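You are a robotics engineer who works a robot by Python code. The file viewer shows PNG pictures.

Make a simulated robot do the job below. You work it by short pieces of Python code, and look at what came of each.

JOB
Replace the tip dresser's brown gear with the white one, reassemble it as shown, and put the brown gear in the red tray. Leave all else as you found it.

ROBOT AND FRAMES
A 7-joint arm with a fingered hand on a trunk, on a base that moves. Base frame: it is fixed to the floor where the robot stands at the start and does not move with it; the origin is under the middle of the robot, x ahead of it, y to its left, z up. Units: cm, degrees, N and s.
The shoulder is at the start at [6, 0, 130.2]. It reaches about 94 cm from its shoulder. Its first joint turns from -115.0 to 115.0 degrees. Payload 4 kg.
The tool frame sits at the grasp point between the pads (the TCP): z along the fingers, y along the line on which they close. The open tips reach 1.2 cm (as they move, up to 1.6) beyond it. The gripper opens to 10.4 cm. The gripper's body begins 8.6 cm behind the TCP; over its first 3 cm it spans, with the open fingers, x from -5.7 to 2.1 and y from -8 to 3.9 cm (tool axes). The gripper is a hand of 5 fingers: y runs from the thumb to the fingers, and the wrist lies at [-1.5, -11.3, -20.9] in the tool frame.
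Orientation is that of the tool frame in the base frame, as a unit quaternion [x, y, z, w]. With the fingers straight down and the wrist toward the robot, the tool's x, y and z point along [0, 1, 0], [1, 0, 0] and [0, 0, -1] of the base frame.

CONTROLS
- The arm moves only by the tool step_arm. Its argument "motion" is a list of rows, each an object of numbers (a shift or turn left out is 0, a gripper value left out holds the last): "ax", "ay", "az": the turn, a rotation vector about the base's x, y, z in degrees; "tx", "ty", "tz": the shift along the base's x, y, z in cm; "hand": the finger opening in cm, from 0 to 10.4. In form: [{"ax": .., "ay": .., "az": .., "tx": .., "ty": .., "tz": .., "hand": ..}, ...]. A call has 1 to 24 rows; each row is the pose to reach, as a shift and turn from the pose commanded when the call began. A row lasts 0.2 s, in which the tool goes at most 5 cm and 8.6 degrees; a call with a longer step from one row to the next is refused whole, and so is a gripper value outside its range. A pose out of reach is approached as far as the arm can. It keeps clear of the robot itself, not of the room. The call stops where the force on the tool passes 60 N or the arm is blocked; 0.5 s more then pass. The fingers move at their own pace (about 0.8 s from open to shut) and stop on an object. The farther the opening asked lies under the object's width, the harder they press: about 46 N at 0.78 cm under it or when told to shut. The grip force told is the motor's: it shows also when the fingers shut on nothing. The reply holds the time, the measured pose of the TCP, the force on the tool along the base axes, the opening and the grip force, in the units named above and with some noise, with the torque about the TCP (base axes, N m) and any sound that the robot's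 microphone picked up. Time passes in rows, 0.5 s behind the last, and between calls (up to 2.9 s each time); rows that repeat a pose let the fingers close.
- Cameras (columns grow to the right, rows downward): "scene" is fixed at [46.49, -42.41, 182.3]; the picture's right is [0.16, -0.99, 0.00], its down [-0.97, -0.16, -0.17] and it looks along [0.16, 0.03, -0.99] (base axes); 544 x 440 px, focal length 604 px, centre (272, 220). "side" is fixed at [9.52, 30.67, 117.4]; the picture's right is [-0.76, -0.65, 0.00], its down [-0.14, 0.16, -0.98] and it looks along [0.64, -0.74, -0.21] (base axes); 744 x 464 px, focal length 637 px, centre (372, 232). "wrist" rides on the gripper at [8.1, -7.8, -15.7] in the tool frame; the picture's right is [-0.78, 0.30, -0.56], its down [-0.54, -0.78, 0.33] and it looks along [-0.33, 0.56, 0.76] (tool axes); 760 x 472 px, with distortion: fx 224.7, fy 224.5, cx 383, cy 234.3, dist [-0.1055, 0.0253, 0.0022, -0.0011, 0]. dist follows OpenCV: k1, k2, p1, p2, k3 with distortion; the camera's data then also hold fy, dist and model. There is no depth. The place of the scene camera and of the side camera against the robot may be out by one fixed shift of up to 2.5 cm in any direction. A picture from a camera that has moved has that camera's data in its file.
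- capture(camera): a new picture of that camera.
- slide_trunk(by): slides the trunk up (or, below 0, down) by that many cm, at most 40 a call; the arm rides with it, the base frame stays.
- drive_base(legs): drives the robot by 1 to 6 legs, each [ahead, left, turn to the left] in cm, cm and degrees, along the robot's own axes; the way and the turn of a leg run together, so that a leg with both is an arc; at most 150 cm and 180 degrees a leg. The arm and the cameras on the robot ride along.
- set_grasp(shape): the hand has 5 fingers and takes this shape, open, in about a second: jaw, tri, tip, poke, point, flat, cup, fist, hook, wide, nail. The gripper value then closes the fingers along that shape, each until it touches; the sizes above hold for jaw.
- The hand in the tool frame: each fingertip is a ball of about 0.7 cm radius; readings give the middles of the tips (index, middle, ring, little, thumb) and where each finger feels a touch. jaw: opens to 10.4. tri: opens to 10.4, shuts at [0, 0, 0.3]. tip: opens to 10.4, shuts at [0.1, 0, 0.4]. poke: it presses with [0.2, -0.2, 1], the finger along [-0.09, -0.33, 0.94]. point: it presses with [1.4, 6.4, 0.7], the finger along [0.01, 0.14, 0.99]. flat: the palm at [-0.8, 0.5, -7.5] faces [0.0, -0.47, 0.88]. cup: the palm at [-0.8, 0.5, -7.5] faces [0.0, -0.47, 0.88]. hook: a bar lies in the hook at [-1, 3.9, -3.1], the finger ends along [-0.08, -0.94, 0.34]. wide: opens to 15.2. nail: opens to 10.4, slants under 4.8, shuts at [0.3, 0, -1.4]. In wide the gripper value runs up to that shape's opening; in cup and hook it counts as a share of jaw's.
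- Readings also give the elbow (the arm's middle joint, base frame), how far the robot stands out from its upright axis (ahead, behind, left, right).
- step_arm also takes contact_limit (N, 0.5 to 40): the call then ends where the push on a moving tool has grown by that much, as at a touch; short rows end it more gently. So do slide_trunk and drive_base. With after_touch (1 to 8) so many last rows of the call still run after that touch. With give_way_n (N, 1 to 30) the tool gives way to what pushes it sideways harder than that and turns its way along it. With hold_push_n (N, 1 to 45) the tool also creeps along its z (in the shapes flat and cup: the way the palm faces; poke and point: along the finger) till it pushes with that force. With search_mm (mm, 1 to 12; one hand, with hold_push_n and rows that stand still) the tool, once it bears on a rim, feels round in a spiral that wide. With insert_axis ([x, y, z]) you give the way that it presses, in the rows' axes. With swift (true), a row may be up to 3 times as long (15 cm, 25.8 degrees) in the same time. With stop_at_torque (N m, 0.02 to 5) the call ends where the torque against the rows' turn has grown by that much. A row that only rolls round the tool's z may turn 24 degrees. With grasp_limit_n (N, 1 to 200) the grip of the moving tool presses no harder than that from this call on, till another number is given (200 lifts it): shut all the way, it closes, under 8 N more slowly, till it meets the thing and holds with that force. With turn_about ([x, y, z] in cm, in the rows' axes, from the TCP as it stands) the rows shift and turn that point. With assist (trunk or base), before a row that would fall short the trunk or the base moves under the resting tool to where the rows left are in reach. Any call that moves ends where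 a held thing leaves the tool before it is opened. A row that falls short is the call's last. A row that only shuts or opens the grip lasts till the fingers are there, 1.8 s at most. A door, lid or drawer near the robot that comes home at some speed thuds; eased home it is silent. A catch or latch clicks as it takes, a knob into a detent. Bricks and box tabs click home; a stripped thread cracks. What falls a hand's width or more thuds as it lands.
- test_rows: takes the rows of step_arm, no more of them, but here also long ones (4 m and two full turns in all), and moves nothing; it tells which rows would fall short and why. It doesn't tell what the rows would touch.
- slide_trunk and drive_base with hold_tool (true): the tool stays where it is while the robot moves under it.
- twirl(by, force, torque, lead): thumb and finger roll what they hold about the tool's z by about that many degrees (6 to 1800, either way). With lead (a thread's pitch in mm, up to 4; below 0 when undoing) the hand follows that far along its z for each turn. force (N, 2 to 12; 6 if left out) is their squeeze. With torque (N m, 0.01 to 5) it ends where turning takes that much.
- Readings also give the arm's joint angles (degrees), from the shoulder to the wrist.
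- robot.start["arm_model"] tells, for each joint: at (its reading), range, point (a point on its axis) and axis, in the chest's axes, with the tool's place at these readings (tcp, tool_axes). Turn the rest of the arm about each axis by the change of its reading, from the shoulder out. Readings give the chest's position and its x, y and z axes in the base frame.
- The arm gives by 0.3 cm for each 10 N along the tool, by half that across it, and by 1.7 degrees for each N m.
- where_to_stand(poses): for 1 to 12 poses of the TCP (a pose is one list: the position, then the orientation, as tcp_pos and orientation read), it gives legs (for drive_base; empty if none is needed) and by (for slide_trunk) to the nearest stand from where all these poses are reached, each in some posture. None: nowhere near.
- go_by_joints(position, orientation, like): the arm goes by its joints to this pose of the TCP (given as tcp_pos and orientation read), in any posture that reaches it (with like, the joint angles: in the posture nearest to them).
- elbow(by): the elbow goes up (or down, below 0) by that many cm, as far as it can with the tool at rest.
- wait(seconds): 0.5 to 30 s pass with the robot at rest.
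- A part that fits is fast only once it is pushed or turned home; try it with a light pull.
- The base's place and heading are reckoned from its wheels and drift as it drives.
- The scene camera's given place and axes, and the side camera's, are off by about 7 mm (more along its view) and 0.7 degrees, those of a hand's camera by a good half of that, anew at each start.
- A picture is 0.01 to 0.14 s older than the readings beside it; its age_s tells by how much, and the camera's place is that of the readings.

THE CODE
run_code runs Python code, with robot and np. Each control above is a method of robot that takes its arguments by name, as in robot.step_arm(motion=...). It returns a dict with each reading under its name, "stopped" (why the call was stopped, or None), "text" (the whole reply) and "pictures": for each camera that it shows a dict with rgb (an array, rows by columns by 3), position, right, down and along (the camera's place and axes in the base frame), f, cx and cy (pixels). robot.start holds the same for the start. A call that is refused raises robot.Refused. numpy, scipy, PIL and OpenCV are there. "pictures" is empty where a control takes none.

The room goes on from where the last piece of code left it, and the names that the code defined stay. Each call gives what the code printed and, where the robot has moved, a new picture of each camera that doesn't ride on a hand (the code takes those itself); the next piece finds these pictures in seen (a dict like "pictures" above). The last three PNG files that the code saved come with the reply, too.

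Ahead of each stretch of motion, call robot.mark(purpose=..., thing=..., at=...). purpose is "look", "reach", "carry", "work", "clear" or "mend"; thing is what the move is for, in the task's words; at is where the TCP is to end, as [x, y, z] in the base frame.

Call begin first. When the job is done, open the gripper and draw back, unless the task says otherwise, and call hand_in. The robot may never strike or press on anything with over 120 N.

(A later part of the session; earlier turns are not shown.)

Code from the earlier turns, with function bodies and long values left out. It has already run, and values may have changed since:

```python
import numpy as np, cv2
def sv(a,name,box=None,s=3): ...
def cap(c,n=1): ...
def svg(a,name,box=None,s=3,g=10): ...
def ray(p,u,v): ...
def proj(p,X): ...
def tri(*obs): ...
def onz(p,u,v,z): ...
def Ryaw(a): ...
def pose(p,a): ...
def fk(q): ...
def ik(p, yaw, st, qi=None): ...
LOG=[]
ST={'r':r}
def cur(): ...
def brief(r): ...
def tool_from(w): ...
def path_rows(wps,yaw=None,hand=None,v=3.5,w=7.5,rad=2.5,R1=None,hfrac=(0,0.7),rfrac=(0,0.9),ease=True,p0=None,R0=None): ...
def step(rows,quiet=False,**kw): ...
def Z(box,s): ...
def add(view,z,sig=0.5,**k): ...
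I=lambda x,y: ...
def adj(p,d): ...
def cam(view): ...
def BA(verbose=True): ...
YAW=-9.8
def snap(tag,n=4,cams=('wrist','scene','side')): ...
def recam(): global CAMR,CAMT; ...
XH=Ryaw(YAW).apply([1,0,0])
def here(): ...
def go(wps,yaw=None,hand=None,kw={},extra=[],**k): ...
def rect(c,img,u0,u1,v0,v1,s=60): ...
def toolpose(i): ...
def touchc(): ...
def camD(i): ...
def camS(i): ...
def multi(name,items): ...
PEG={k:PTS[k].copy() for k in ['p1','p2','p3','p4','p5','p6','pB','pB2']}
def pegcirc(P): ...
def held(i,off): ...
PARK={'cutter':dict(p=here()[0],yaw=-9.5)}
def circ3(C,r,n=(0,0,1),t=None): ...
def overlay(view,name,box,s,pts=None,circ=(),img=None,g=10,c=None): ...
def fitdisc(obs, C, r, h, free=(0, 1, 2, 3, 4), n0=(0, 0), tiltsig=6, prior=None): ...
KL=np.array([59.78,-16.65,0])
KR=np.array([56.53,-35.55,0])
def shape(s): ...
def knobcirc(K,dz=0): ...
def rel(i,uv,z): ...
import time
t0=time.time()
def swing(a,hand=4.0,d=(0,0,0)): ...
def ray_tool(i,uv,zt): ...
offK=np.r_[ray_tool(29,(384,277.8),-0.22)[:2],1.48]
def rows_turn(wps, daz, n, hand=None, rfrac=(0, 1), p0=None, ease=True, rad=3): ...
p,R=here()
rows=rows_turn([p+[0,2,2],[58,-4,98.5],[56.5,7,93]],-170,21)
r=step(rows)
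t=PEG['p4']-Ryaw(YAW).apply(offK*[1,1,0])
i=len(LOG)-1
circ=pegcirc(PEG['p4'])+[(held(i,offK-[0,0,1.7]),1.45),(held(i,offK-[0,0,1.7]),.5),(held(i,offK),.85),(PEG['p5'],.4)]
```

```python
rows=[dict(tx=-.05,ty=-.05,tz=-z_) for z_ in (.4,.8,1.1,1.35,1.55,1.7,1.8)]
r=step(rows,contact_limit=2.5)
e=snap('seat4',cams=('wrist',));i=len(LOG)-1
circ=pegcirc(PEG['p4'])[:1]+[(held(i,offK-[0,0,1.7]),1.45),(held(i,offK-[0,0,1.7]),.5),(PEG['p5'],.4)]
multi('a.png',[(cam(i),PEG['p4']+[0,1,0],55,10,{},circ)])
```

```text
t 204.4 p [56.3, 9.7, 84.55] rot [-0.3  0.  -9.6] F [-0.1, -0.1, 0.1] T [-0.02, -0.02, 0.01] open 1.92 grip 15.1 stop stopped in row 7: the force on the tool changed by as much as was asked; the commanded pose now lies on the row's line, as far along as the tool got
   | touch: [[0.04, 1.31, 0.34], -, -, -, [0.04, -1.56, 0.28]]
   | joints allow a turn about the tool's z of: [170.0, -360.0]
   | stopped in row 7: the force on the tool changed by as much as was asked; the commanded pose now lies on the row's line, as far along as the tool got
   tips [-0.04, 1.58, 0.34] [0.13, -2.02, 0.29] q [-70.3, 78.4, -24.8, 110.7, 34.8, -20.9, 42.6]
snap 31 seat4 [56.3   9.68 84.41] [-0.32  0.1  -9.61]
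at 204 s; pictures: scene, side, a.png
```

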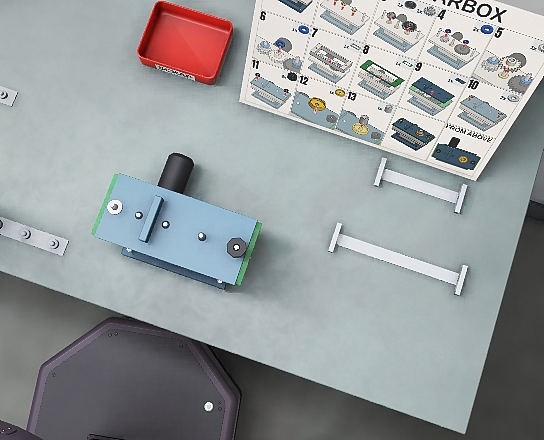

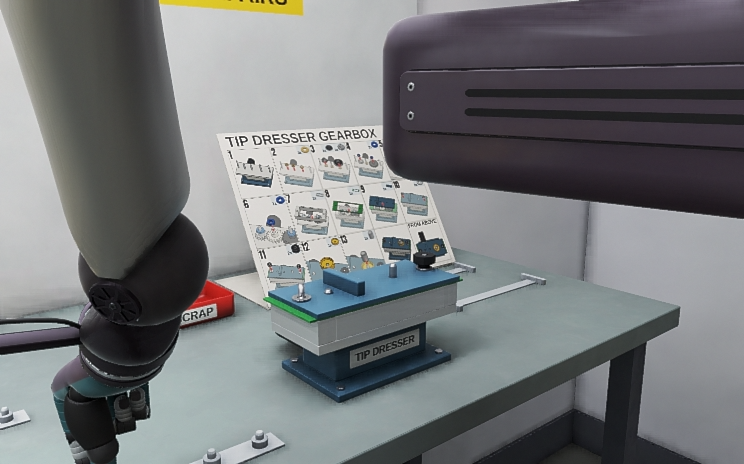

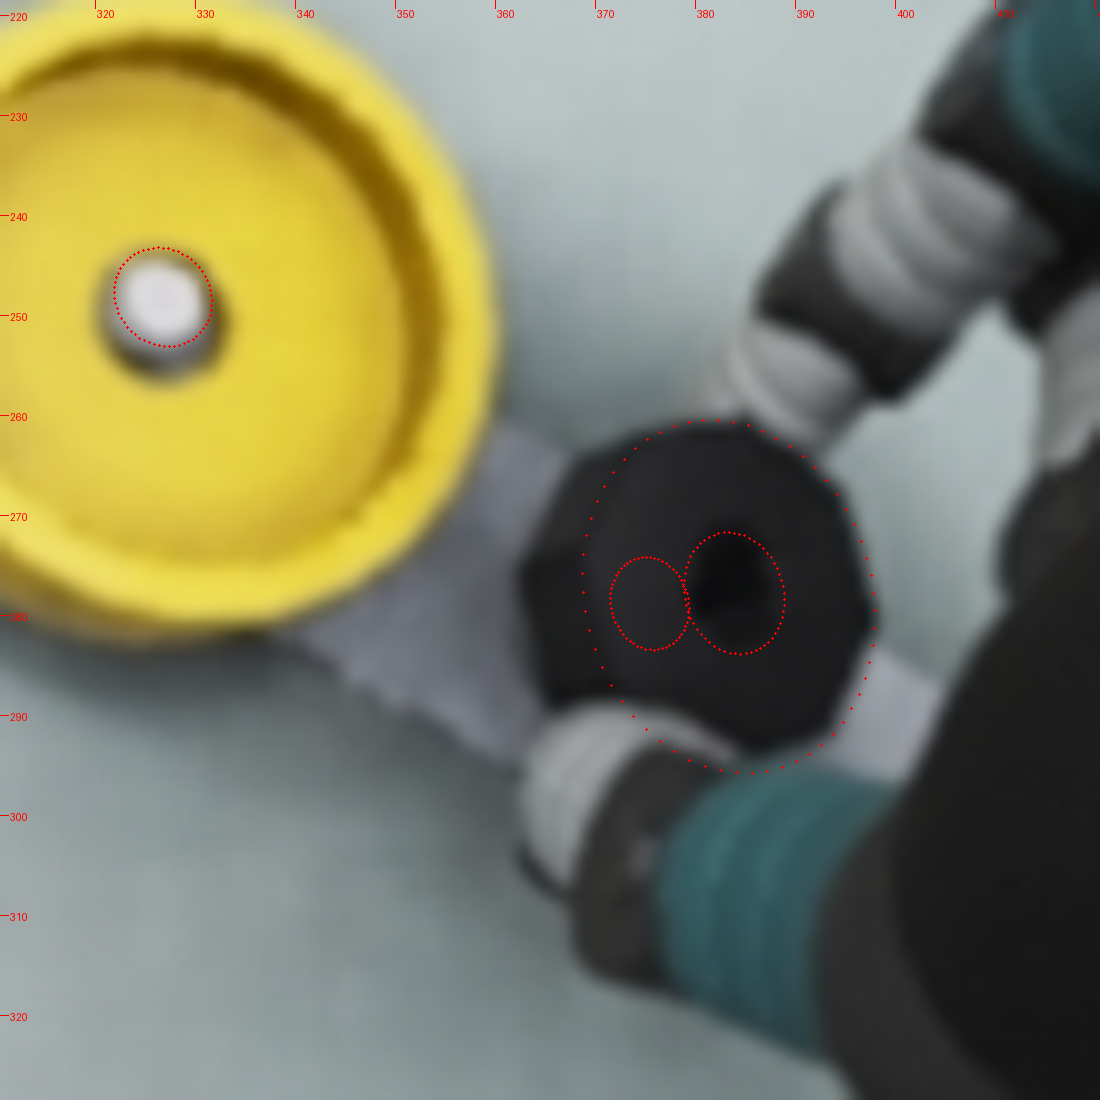

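```python
PARK['knobL']=dict(p=here()[0],yaw=YAW)
robot.mark(purpose='clear',thing='left knob on its peg',at=[56.3,9.7,87])
step([dict(hand=3.2),dict(hand=4.0),dict(hand=4.2,tz=.8),dict(hand=4.2,tz=2.5)],quiet=True)
snap('KLparked',cams=('wrist',))
robot.mark(purpose='reach',thing='right knob',at=[56.53,-35.55,94.45])
p,R=here()
go([p+[0,-1,5],[57,-8,99],KR+[0,0,99.5],KR+[0,0,96.5]],-99.8,4.2,v=4.2,rad=4)
e=snap('overKR');i=len(LOG)-1
multi('a.png',[(cam(i),KR+[0,0,94],32,11,{},knobcirc(KR)[:3]),(camD(i),KR+[0,0,94],32,11,{},knobcirc(KR)[:3])])
svg(LOG[i-1]['wrist']['rgb'],'b.png',(290,220,420,330),6)
```

```text
snap 32 KLparked [56.37  9.65 86.94] [-0.29 -0.04 -9.55]
t 210.7 p [56.48, -35.7, 96.66] rot [ -0.4   0.  -99.8] F [-0.3, 0.5, -0.6] T [-0.04, -0.01, 0.01] open 4.17 grip 0.0 stop None
   | joints allow a turn about the tool's z of: [150.0, -360.0]
   tips [0.02, 2.82, 0.38] [-0.02, -2.91, 0.31] q [-25.5, 74.0, -53.5, 113.1, 50.6, 18.5, 50.5]
snap 33 overKR [ 56.41 -35.7   96.57] [ -0.3   -0.03 -99.82]
at 211 s; pictures: scene, side, a.png, b.png
```

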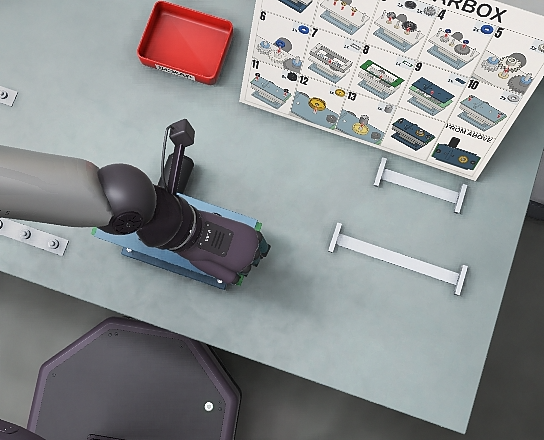

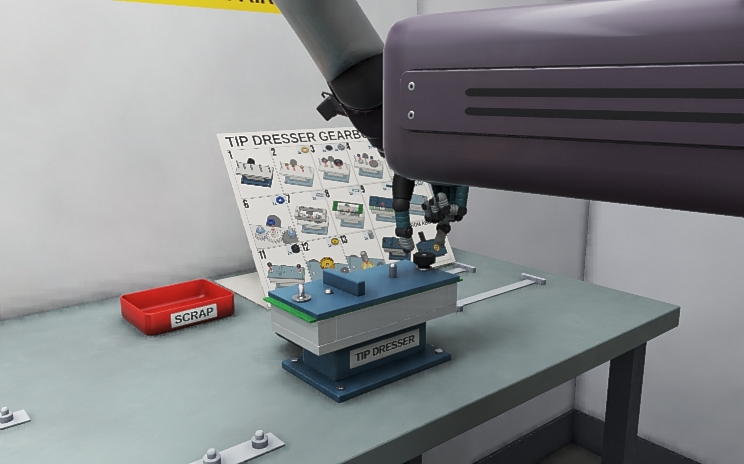

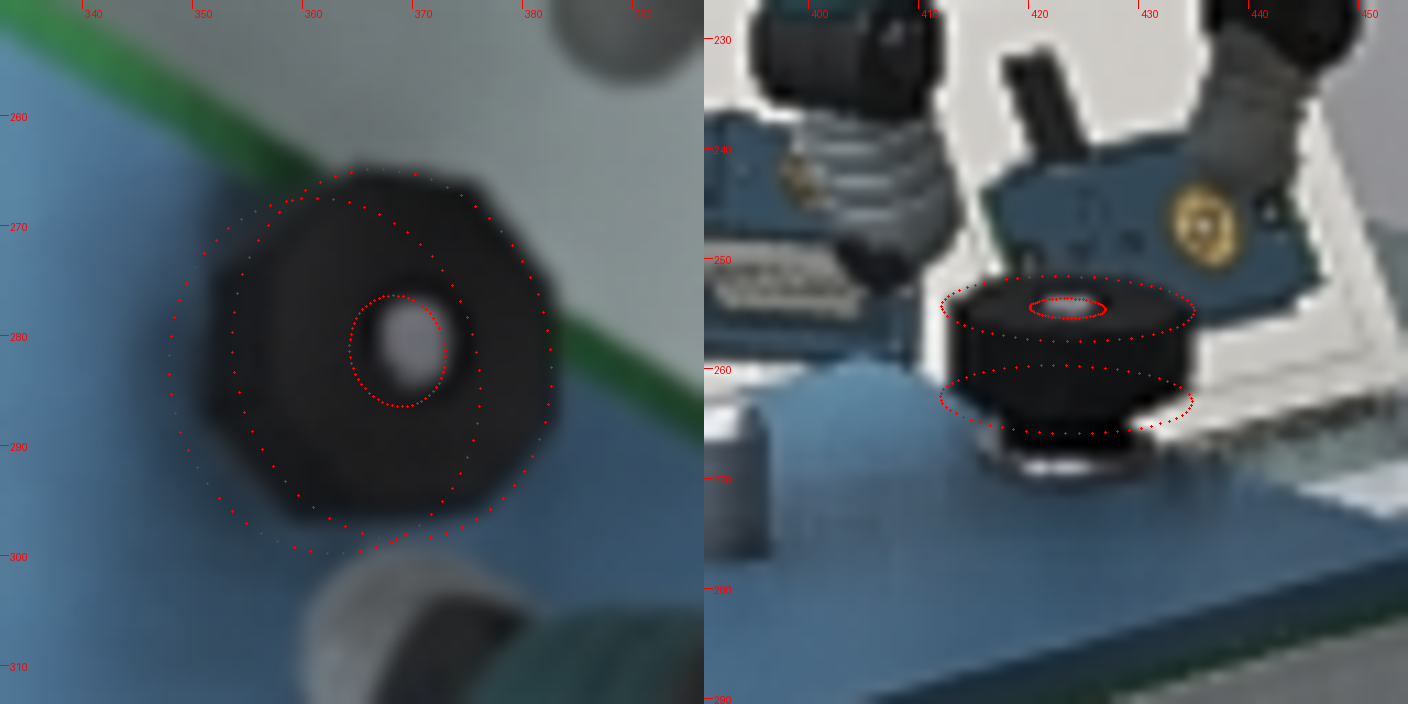

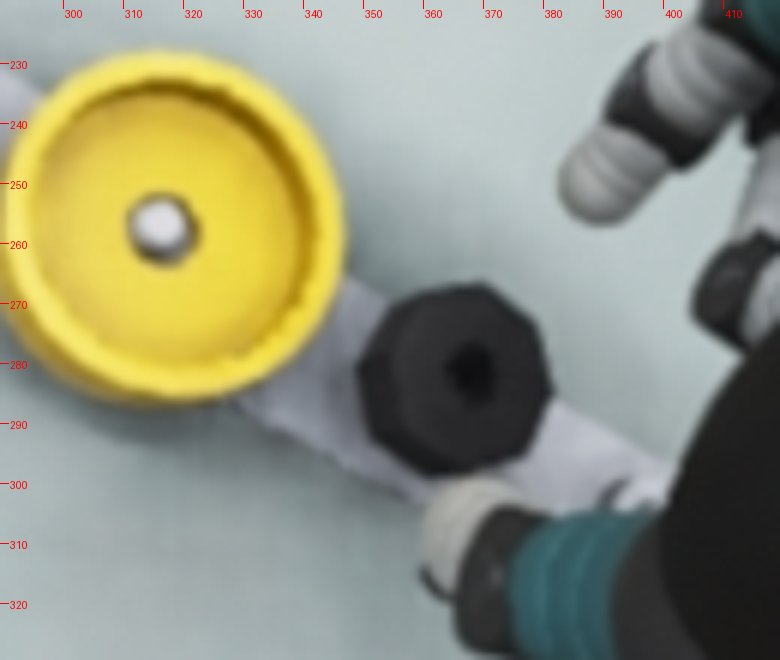

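```python
X,q=rel(33,(370.2,280.5),94.66);p,R=toolpose(33);d=X-p;print(X,q,d)
step([dict(tx=d[0],ty=d[1],tz=-z_,hand=3.8) for z_ in (.8,1.7,2.15)])
robot.mark(purpose='work',thing='unscrew the right knob',at=[56.53,-35.55,95.6])
r=robot.twirl(by=-1800,lead=-1.25,force=6);ST['r']=r;brief(r)
e=snap('KRturn');i=len(LOG)-1
multi('a.png',[(cam(i),KR+[0,0,95],32,11,{},knobcirc(KR,1.1)[:1]),(camD(i),KR+[0,0,94.5],32,11,{},knobcirc(KR,1.1)[:1])])
```

```text
[ 56.42 -35.66  94.66] [ 0.01 -0.05  1.91] [ 0.01  0.04 -1.91]
t 211.7 p [56.51, -35.59, 94.37] rot [ -0.3  -0.1 -99.8] F [0.7, 1.5, 0.6] T [-0.01, -0.03, 0.0] open 3.69 grip 0.1 stop None
   | joints allow a turn about the tool's z of: [150.0, -360.0]
   tips [0.03, 2.62, 0.4] [-0.06, -2.71, 0.33] q [-24.2, 76.4, -51.1, 111.5, 51.8, 16.7, 51.2]
t 279.4 p [56.37, -35.67, 94.8] rot [  -0.1   -0.1 -149.5] F [-0.6, -0.3, -0.9] T [0.01, -0.02, -0.02] open 3.25 grip 0.0 stop None
   | mean force: [0.0, -0.23, -0.06]
   | fingers rolled: -1030.0
   | strokes: 6
   tips [-0.05, 2.38, 0.42] [0.04, -2.47, 0.36] q [-14.0, 76.2, -49.8, 93.1, -152.4, -54.3, -69.2]
snap 34 KRturn [ 56.49 -35.87  94.86] [   0.05   -0.05 -149.5 ]
at 279 s; pictures: scene, side, a.png
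```

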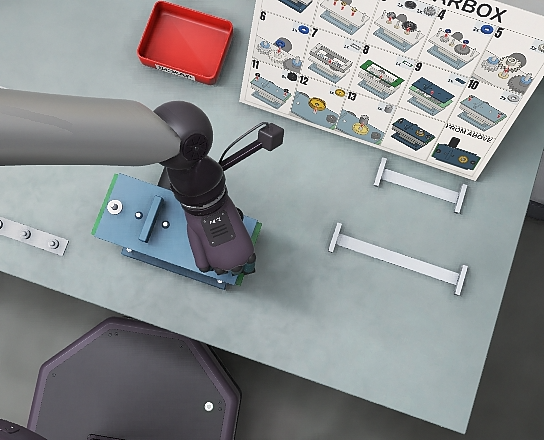

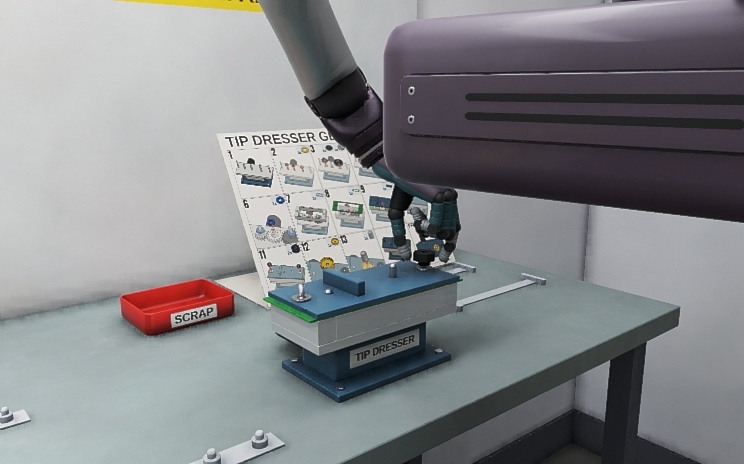

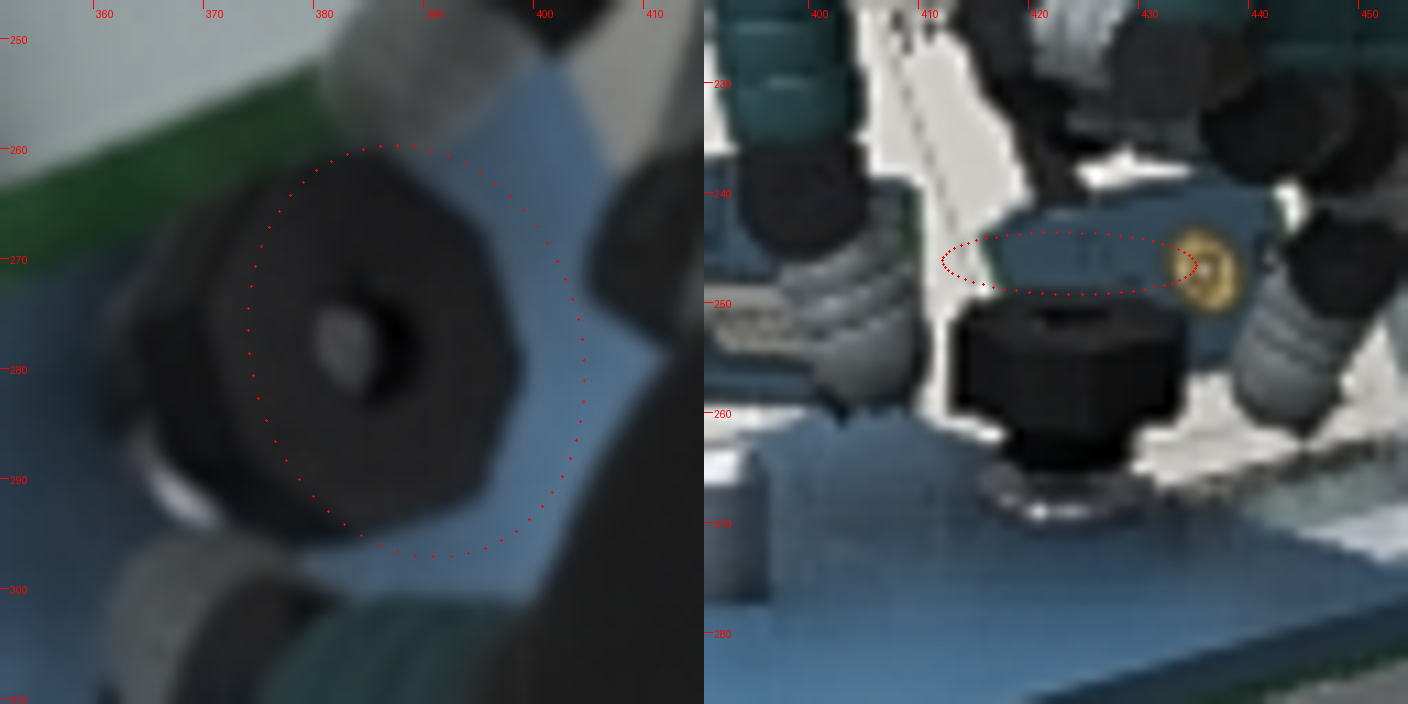

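```python
swing(-310,3.9)
r=robot.twirl(by=-1080,lead=-1.25,force=6);ST['r']=r;brief(r)
e=snap('KRturn2');i=len(LOG)-1
multi('a.png',[(cam(i),KR+[0,0,95],32,11,{},knobcirc(KR,1.1)[:1]),(camD(i),KR+[0,0,94.5],32,11,{},knobcirc(KR,1.1)[:1])])
```

```text
t 283.7 p [56.37, -35.78, 94.67] rot [  0.    0.2 -99.5] F [-0.1, -0.2, -0.5] T [0.0, 0.0, -0.01] open 3.62 grip 0.0 stop None
   | joints allow a turn about the tool's z of: [150.0, -360.0]
   tips [-0.03, 2.64, 0.36] [0.03, -2.83, 0.32] q [-17.9, 69.5, -43.7, 112.0, 19.6, 11.3, 77.3]
t 308.7 p [56.52, -35.53, 95.34] rot [  -0.2   -0.2 -149.6] F [-0.2, -1.2, -0.5] T [-0.03, -0.02, -0.01] open 2.24 grip 6.3 stop it has come off its thread and is still held
   | touch: [[0.12, 1.42, 0.39], -, -, -, [-0.17, -1.46, 0.3]]
   | fingers rolled: -490.0
   | strokes: 3
   | stopped: it has come off its thread and is still held
   tips [-0.03, 1.98, 0.38] [-0.03, -1.99, 0.24] q [-16.3, 78.4, -53.0, 93.4, -147.7, -55.8, -71.9]
snap 35 KRturn2 [ 56.23 -35.44  95.35] [   0.01   -0.22 -149.69]
at 309 s; pictures: scene, side, a.png
```

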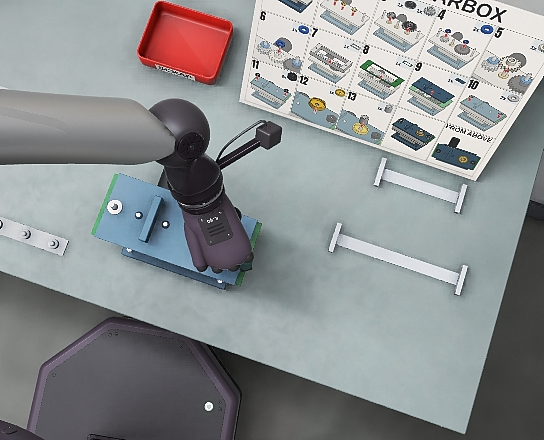

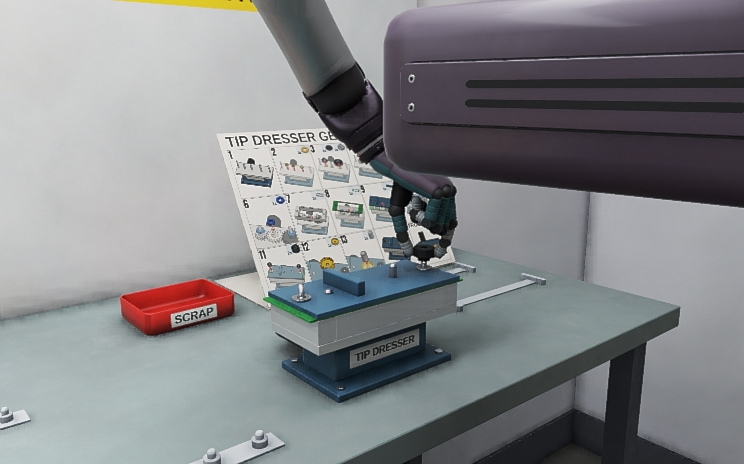

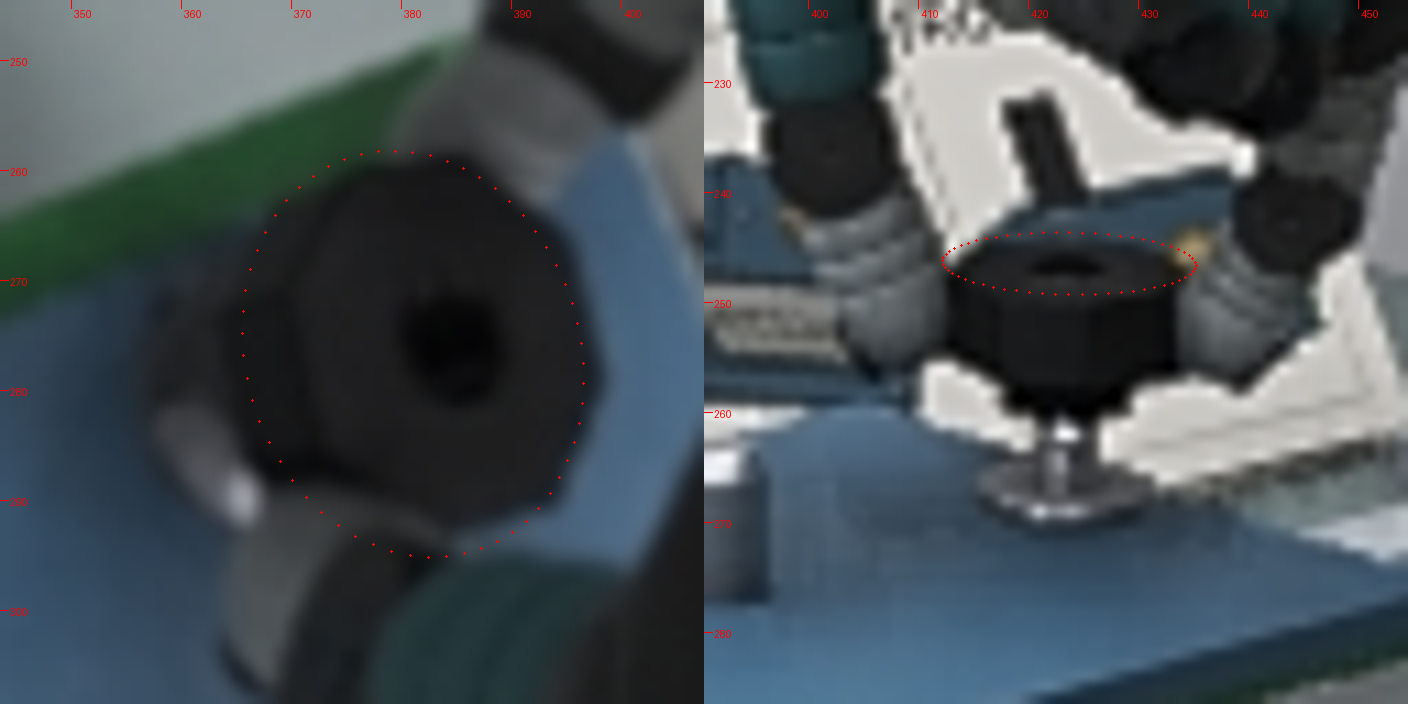

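```python
q=ray_tool(35,(384.2,275.5),-0.28);print(q)
offK=np.r_[q[:2],1.5]
robot.mark(purpose='carry',thing='right knob to a parking peg',at=[55.4,4.8,84.4])
step([dict(tz=z_) for z_ in (.3,.8,1.4,2.1)],contact_limit=4)
p,R=here()
rows=rows_turn([p+[0,2,2],[57,-8,99],[55.7,2.5,93]],-170,21)
print(robot.test_rows(motion=rows)['text'])
r=step(rows)
t=PEG['p3']-Ryaw(YAW).apply(offK*[1,1,0]);t[2]=86.0
go([t+[0,0,2],t],YAW,v=2.5,w=8,rfrac=(0,.9),ease=False)
e=snap('hover3');i=len(LOG)-1
circ=pegcirc(PEG['p3'])+[(held(i,offK-[0,0,1.78]),1.45),(held(i,offK-[0,0,1.78]),.5),(held(i,offK),.85),(PEG['p5'],.4)]
multi('a.png',[(cam(i),PEG['p3']+[0,1,0],55,10,{},circ)])
print(held(i,offK)-PEG['p3'])
```

```text
[ 0.    0.01 -0.28]
t 310.2 p [56.5, -35.46, 97.58] rot [  -0.2   -0.2 -149.6] F [-0.3, 0.9, -0.4] T [-0.04, 0.0, -0.01] open 2.1 grip 15.1 stop None
   | touch: [[0.01, 1.48, 0.37], -, -, -, [0.0, -1.29, 0.26]]
   | joints allow a turn about the tool's z of: [360.0, -90.0]
   tips [-0.03, 1.98, 0.38] [0.14, -1.84, 0.3] q [-19.3, 78.5, -58.5, 95.0, -144.1, -59.2, -76.3]
every row is in reach
fingertips at the last pose, as now bent (base frame): [[57.2, 3.9, 92.6], [56.1, 1.8, 98.8], [57.1, 0.5, 99.5], [57.8, -0.5, 100.0], [54.4, 1.6, 92.7]]
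t 315.0 p [55.77, 2.73, 92.96] rot [ 0.2  0.1 40.5] F [0.0, 0.8, 0.2] T [0.02, -0.02, 0.0] open 2.09 grip 15.4 stop None
   | touch: [[-0.02, 1.5, 0.44], -, -, -, [0.0, -1.29, 0.28]]
   | joints allow a turn about the tool's z of: [250.0, -320.0]
   tips [-0.03, 1.98, 0.38] [0.14, -1.84, 0.3] q [-45.0, 65.9, -30.5, 127.5, -33.0, -56.9, 30.8]
t 317.1 p [55.35, 4.4, 86.19] rot [-0.2  0.1 -9.8] F [-0.2, -0.3, -0.2] T [0.01, 0.0, -0.03] open 2.17 grip 15.4 stop None
   | touch: [[0.12, 1.47, 0.37], -, -, -, [-0.02, -1.26, 0.34]]
   | joints allow a turn about the tool's z of: [190.0, -330.0]
   tips [0.09, 1.91, 0.43] [0.14, -1.84, 0.3] q [-62.7, 75.4, -21.7, 118.8, 27.6, -29.9, 43.4]
snap 36 hover3 [55.39  4.58 86.1 ] [-0.3   0.16 -9.95]
[ 0.02 -0.22  0.96]
at 317 s; pictures: scene, side, a.png
```

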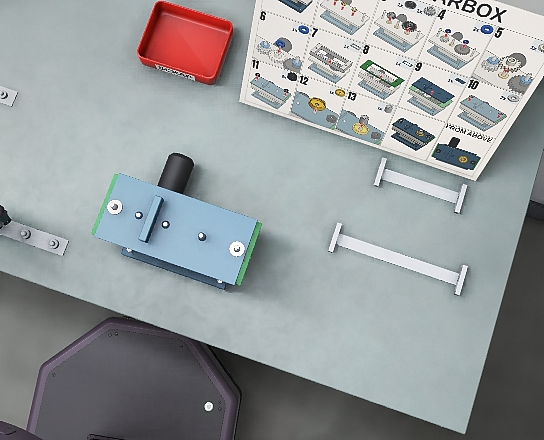

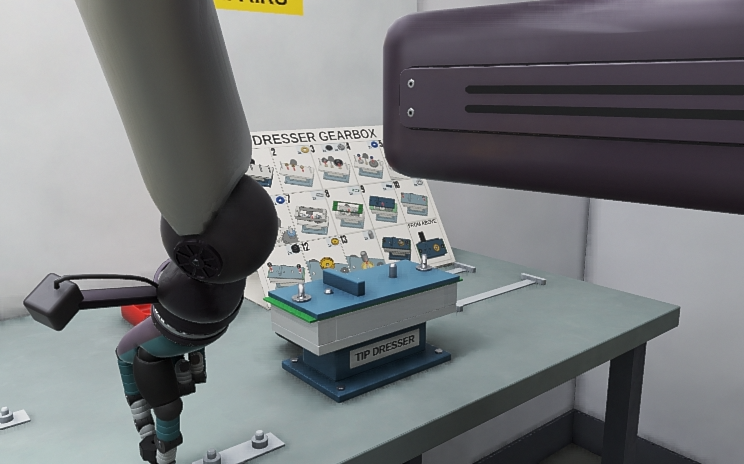

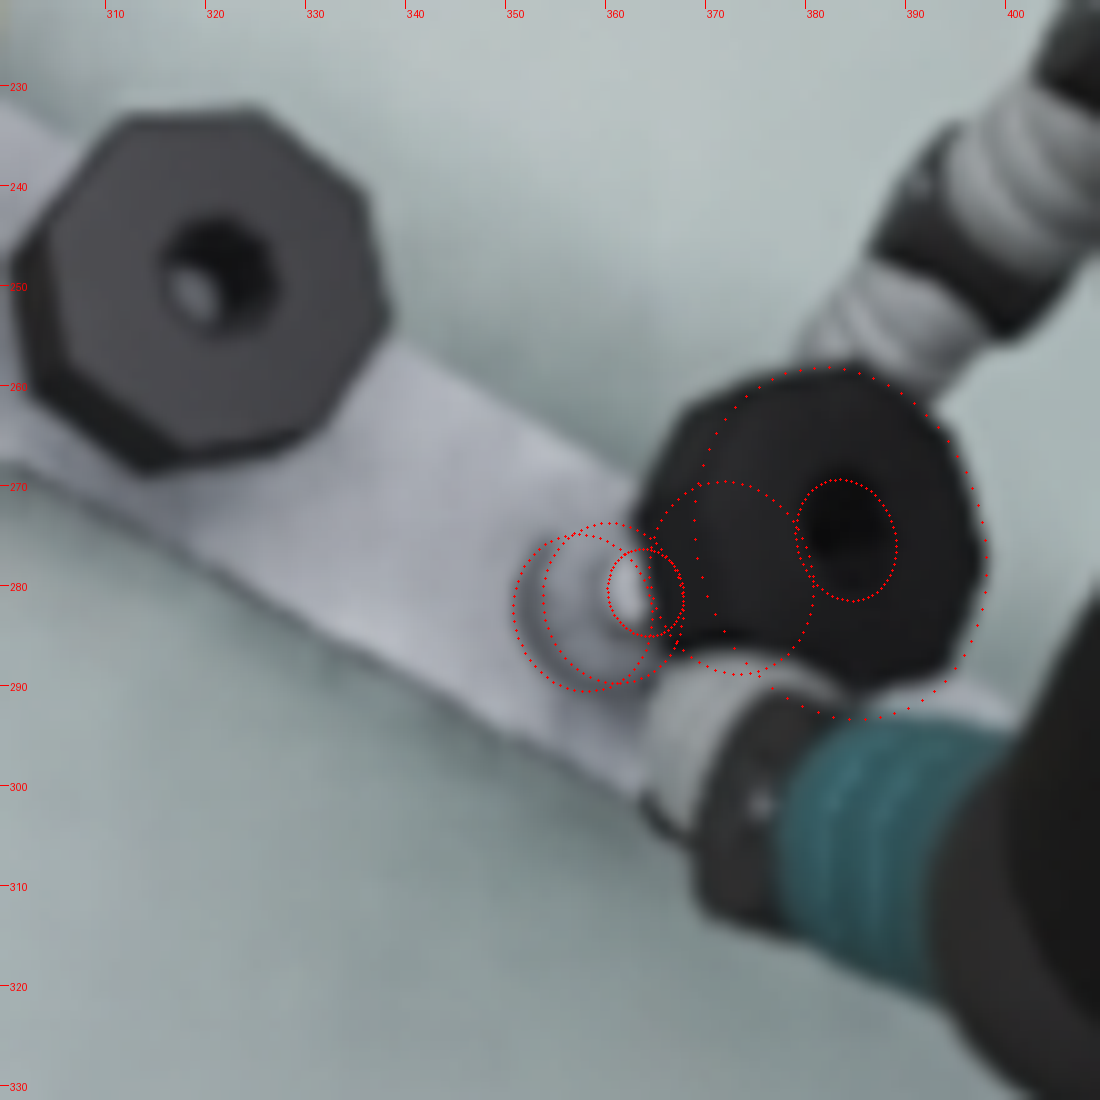

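```python
rows=[dict(tx=-.07,ty=.21,tz=-z_) for z_ in (.3,.7,1.1,1.4,1.6,1.75,1.9)]
r=step(rows,contact_limit=2.5)
e=snap('seat3');i=len(LOG)-1
circ=pegcirc(PEG['p3'])[:1]+[(held(i,offK-[0,0,1.78]),1.45),(held(i,offK-[0,0,1.78]),.5)]
multi('a.png',[(cam(i),PEG['p3']+[0,1,0],55,10,{},circ)])
svg(e['scene']['rgb'],'b.png',(80,160,280,300),7)
svg(e['side']['rgb'],'c.png',(255,240,470,330),7)
```

```text
t 319.2 p [55.39, 4.98, 84.5] rot [-0.4  0.1 -9.9] F [1.5, -2.0, -0.6] T [0.03, 0.07, -0.01] open 2.16 grip 15.1 stop stopped in row 7: the force on the tool changed by as much as was asked; the commanded pose now lies on the row's line, as far along as the tool got
   | touch: [[0.14, 1.47, 0.46], -, -, -, [0.01, -1.28, 0.31]]
   | joints allow a turn about the tool's z of: [190.0, -330.0]
   | stopped in row 7: the force on the tool changed by as much as was asked; the commanded pose now lies on the row's line, as far along as the tool got
   tips [-0.05, 1.91, 0.42] [0.01, -1.81, 0.31] q [-63.2, 78.3, -21.1, 116.4, 29.3, -30.0, 43.3]
snap 37 seat3 [55.32  4.92 84.3 ] [-0.46  0.07 -9.93]
at 319 s; pictures: scene, side, a.png, b.png, c.png
```

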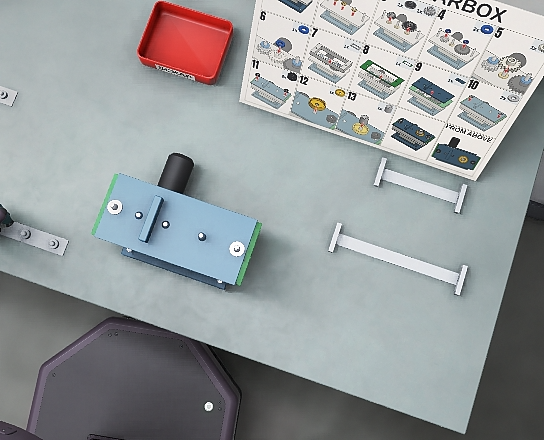

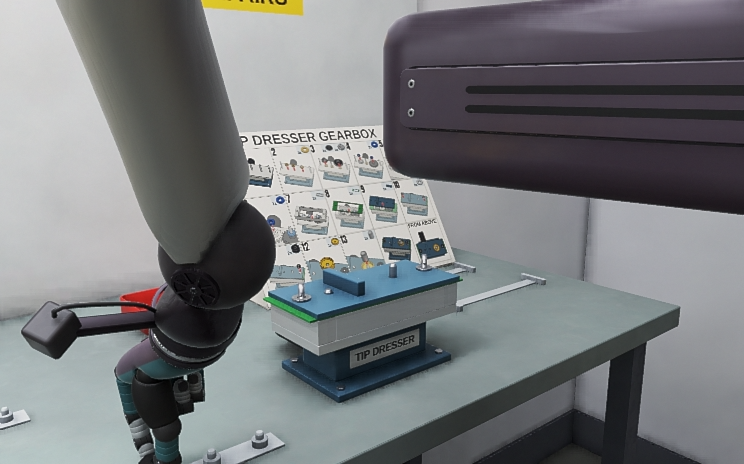

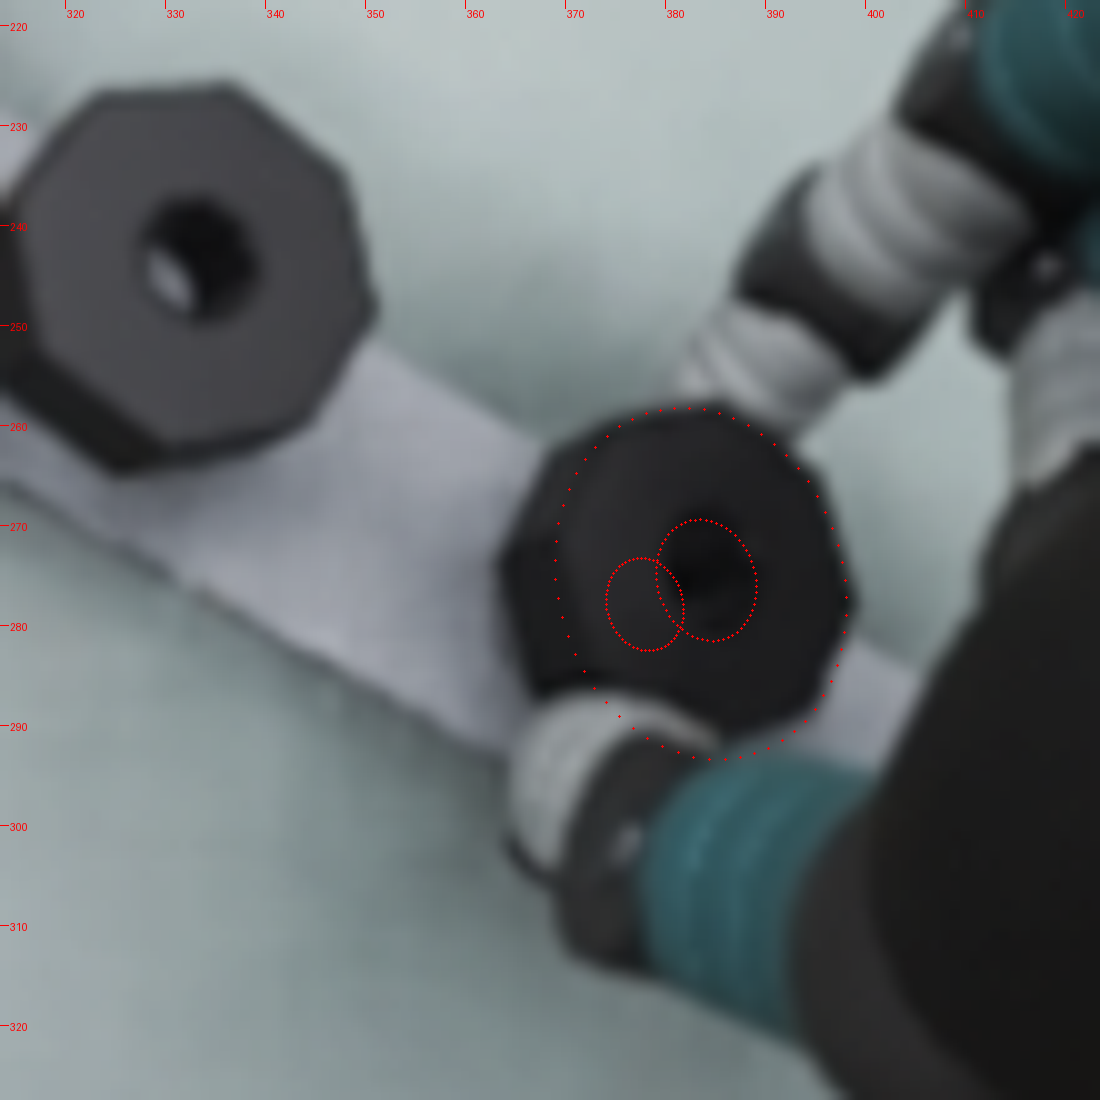

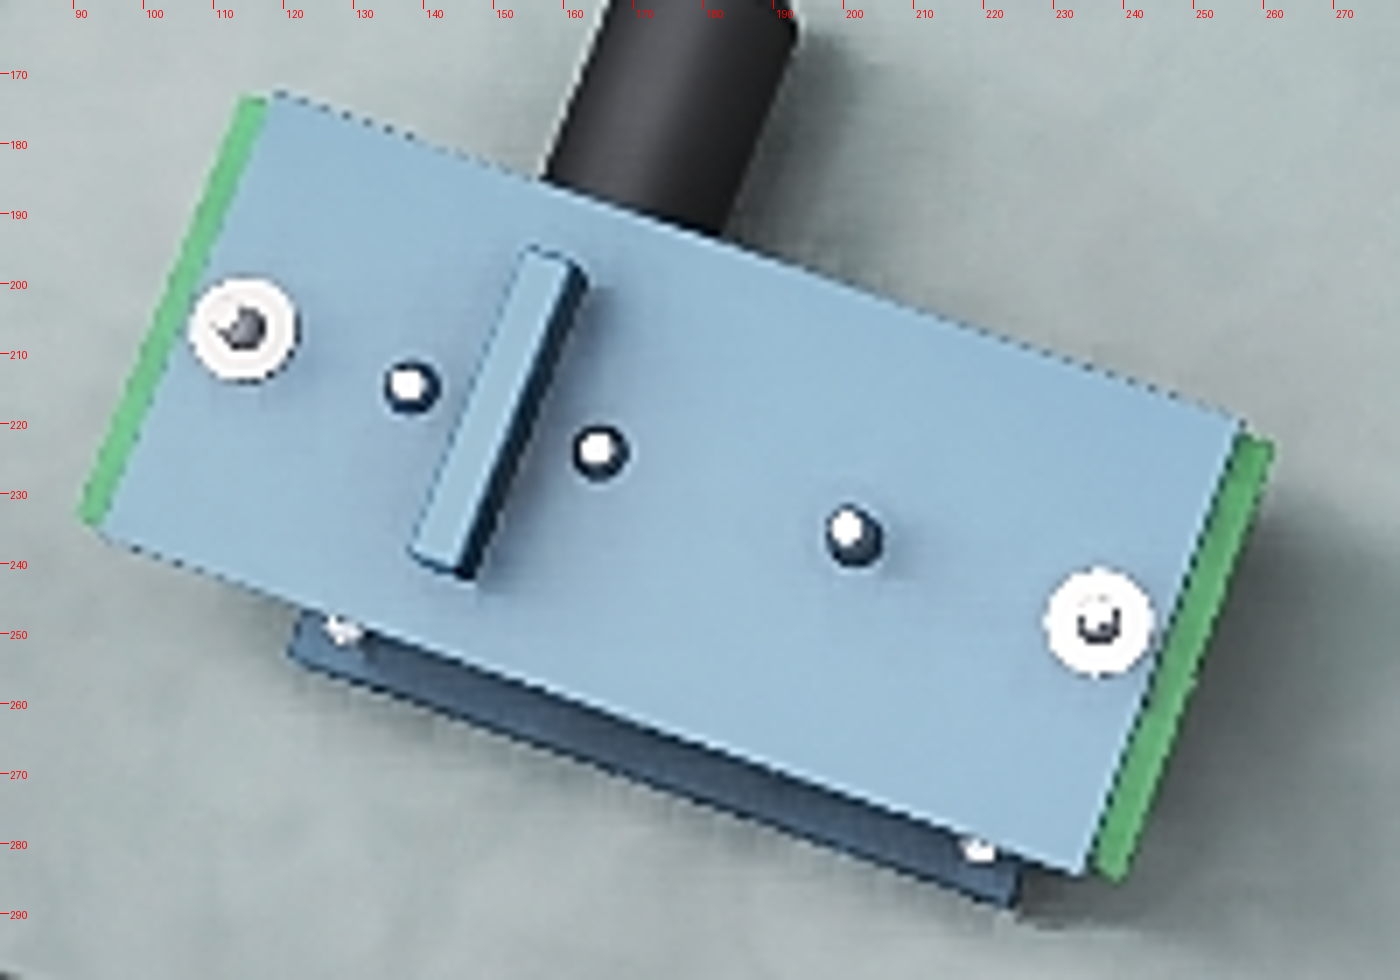

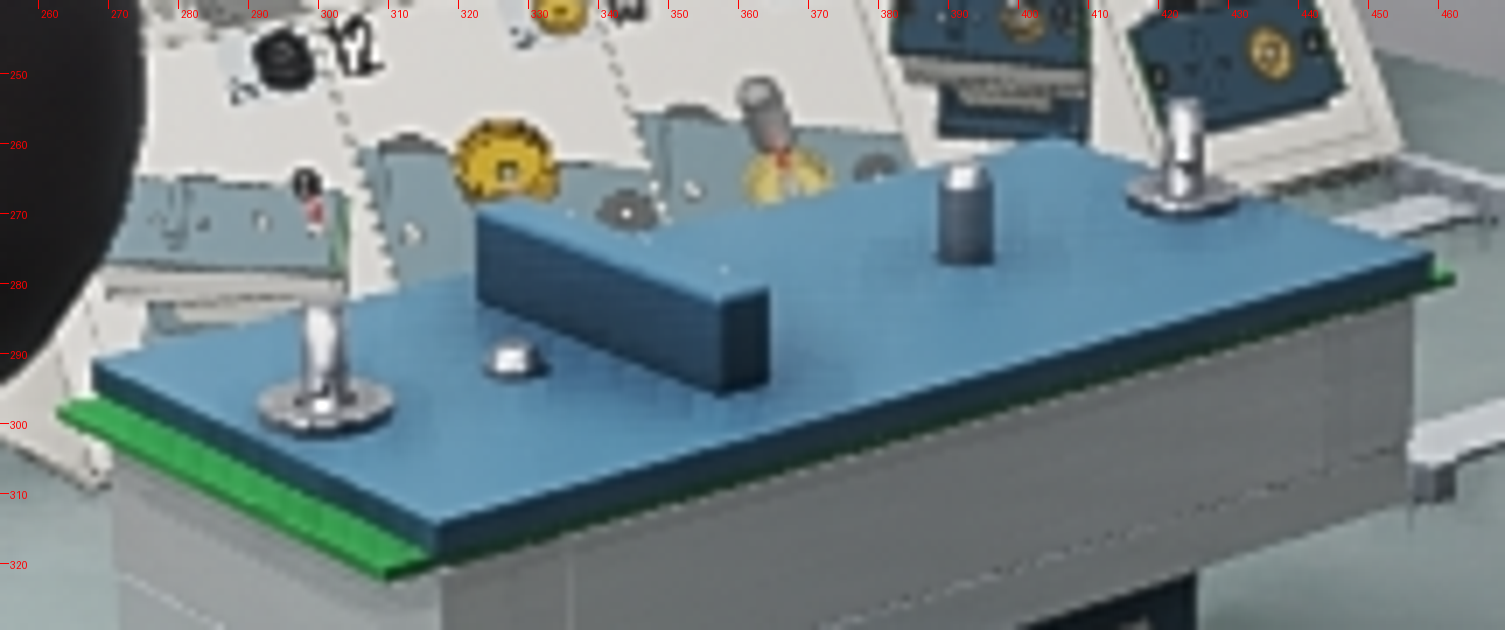

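```python
PARK['knobR']=dict(p=here()[0],yaw=YAW)
robot.mark(purpose='clear',thing='right knob on its peg',at=[55.35,4.9,87])
step([dict(hand=3.2),dict(hand=4.0),dict(hand=4.2,tz=.8),dict(hand=4.2,tz=2.5)],quiet=True)
snap('KRparked',cams=('wrist',))
robot.mark(purpose='reach',thing='left washer',at=[59.7,-16.9,92.9])
p,R=here()
go([p+[0,-1,5],[58.5,-7,98],KL-.3*XH+[0,0,98]],YAW,v=4.5,rad=4)
shape('nail')
go([KL-.3*XH+[0,0,95.5]],YAW,3.25,v=0.6,hfrac=(0,.8),extra=[{}])
print(ST['r']['fingertips'])
e=snap('overWL');i=len(LOG)-1
def wcirc(K): return [(K+[0,0,92.95],1.12),(K+[0,0,92.67],1.12),(K+[0,0,94.6],.4)]
multi('a.png',[(cam(i),KL+[0,0,94],36,10,{},wcirc(KL)),(camD(i),KL+[0,0,94.5],36,10,{},wcirc(KL))])
svg(LOG[i-1]['wrist']['rgb'],'b.png',(290,220,420,330),6)
```

```text
snap 38 KRparked [55.33  4.92 86.91] [-0.37  0.05 -9.8 ]
t 323.6 p [59.56, -16.99, 97.78] rot [ 0.   0.2 -9.8] F [0.1, 0.0, -0.7] T [0.0, 0.03, -0.04] open 4.16 grip 0.0 stop None
   | joints allow a turn about the tool's z of: [230.0, -340.0]
   tips [-0.01, 2.82, 0.4] [0.03, -2.88, 0.2] q [-20.7, 54.4, -31.7, 132.1, -21.4, -41.5, 40.2]
t 326.6 p [59.92, -16.9, 95.45] rot [ 0.1 -0.2 -9.7] F [-0.2, -0.7, 0.1] T [0.04, 0.04, 0.05] open 3.15 grip 0.0 stop None
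   | joints allow a turn about the tool's z of: [220.0, -340.0]
   tips [0.21, 2.2, -1.38] [0.18, -2.35, -1.44] q [-20.5, 59.8, -30.1, 130.0, -17.8, -44.5, 39.6]
[[0.21, 2.2, -1.38], [-0.85, -0.4, -4.66], [-2.52, -0.74, -5.61], [-3.59, -0.82, -6.21], [0.18, -2.35, -1.44]]
snap 39 overWL [ 59.87 -16.8   95.49] [ 0.05 -0.22 -9.91]
at 327 s; pictures: scene, side, a.png, b.png
```

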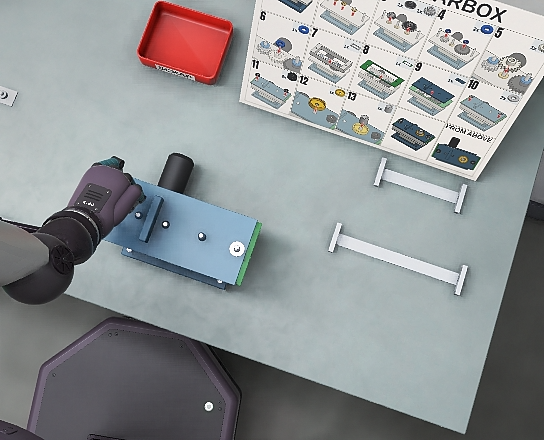

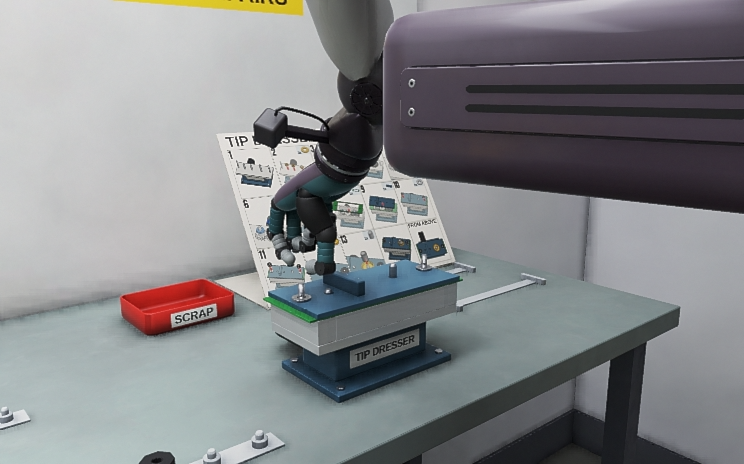

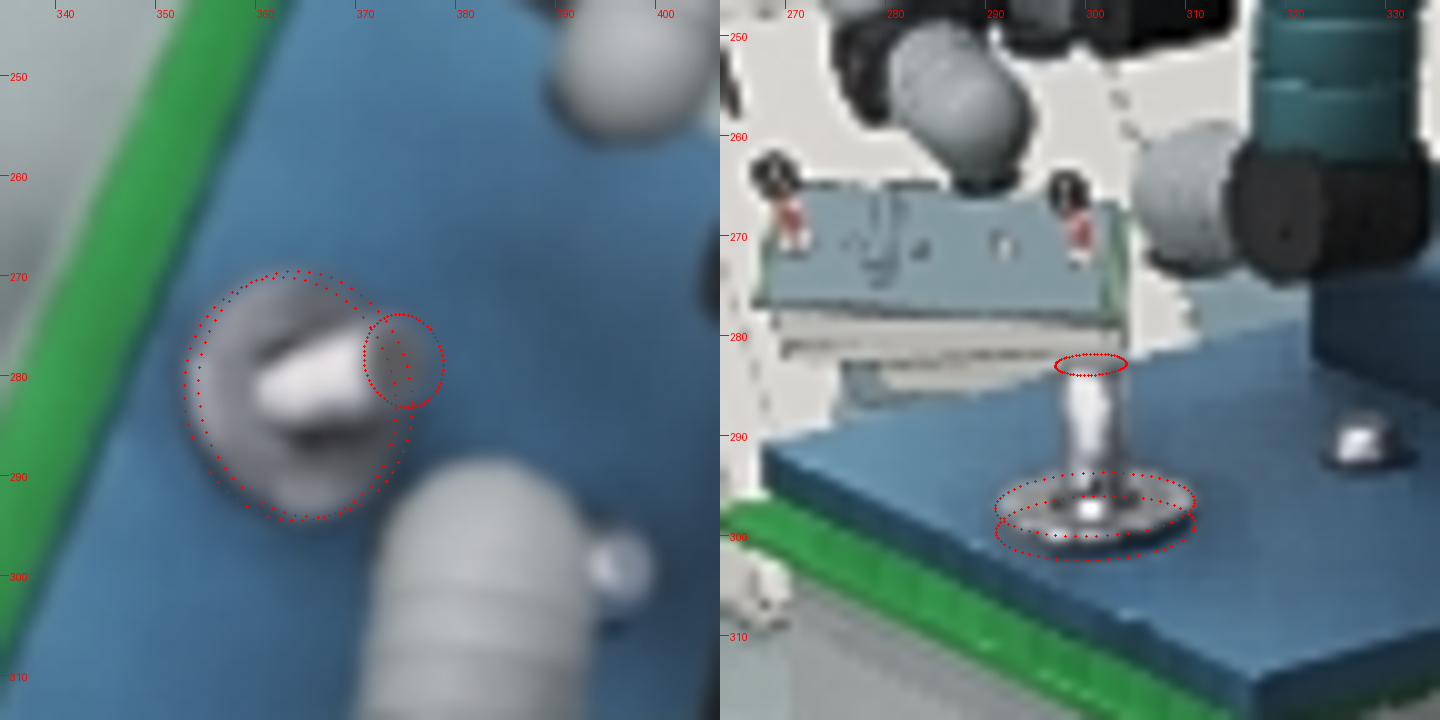

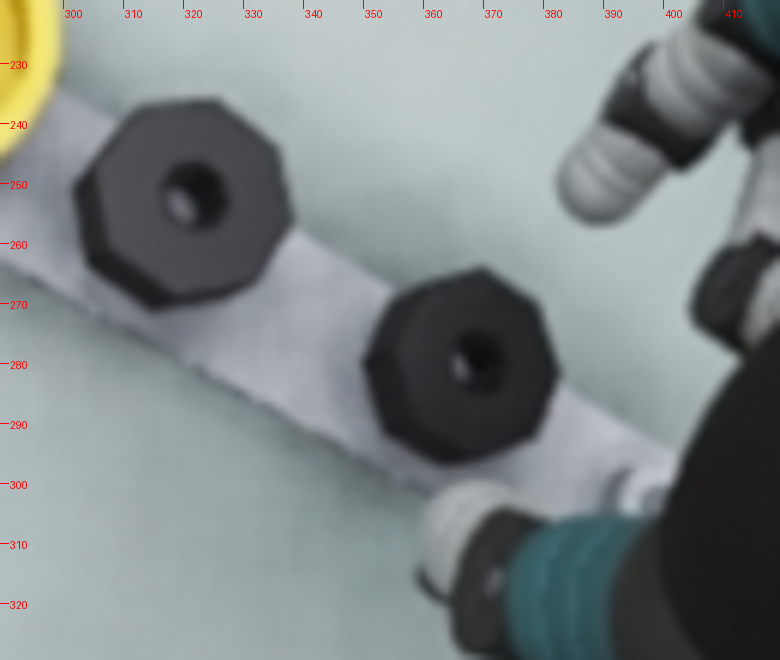

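```python
d=dict(tx=-.08,ty=-.07)
step([dict(tz=-z_,**d) for z_ in (.8,1.8,2.6,3.0)],quiet=True)
r=step([{}]*4,hold_push_n=3)
e=snap('WLdown');i=len(LOG)-1
multi('a.png',[(cam(i),KL+[0,0,93],36,10,{},wcirc(KL)),(camD(i),KL+[0,0,93.5],36,10,{},wcirc(KL))])
```

```text
t 329.3 p [59.73, -16.96, 92.13] rot [ 0.1 -0.2 -9.8] F [0.4, 0.7, -0.4] T [-0.01, -0.01, 0.01] open 3.36 grip 0.1 stop None
   | mean force: [0.24, -0.27, 0.29]
   | joints allow a turn about the tool's z of: [220.0, -330.0]
   tips [0.18, 2.48, -1.41] [0.18, -2.35, -1.44] q [-19.7, 66.6, -28.0, 127.1, -14.1, -47.9, 38.7]
snap 40 WLdown [ 59.74 -16.91  92.1 ] [ 0.17 -0.15 -9.84]
at 329 s; pictures: scene, side, a.png
```

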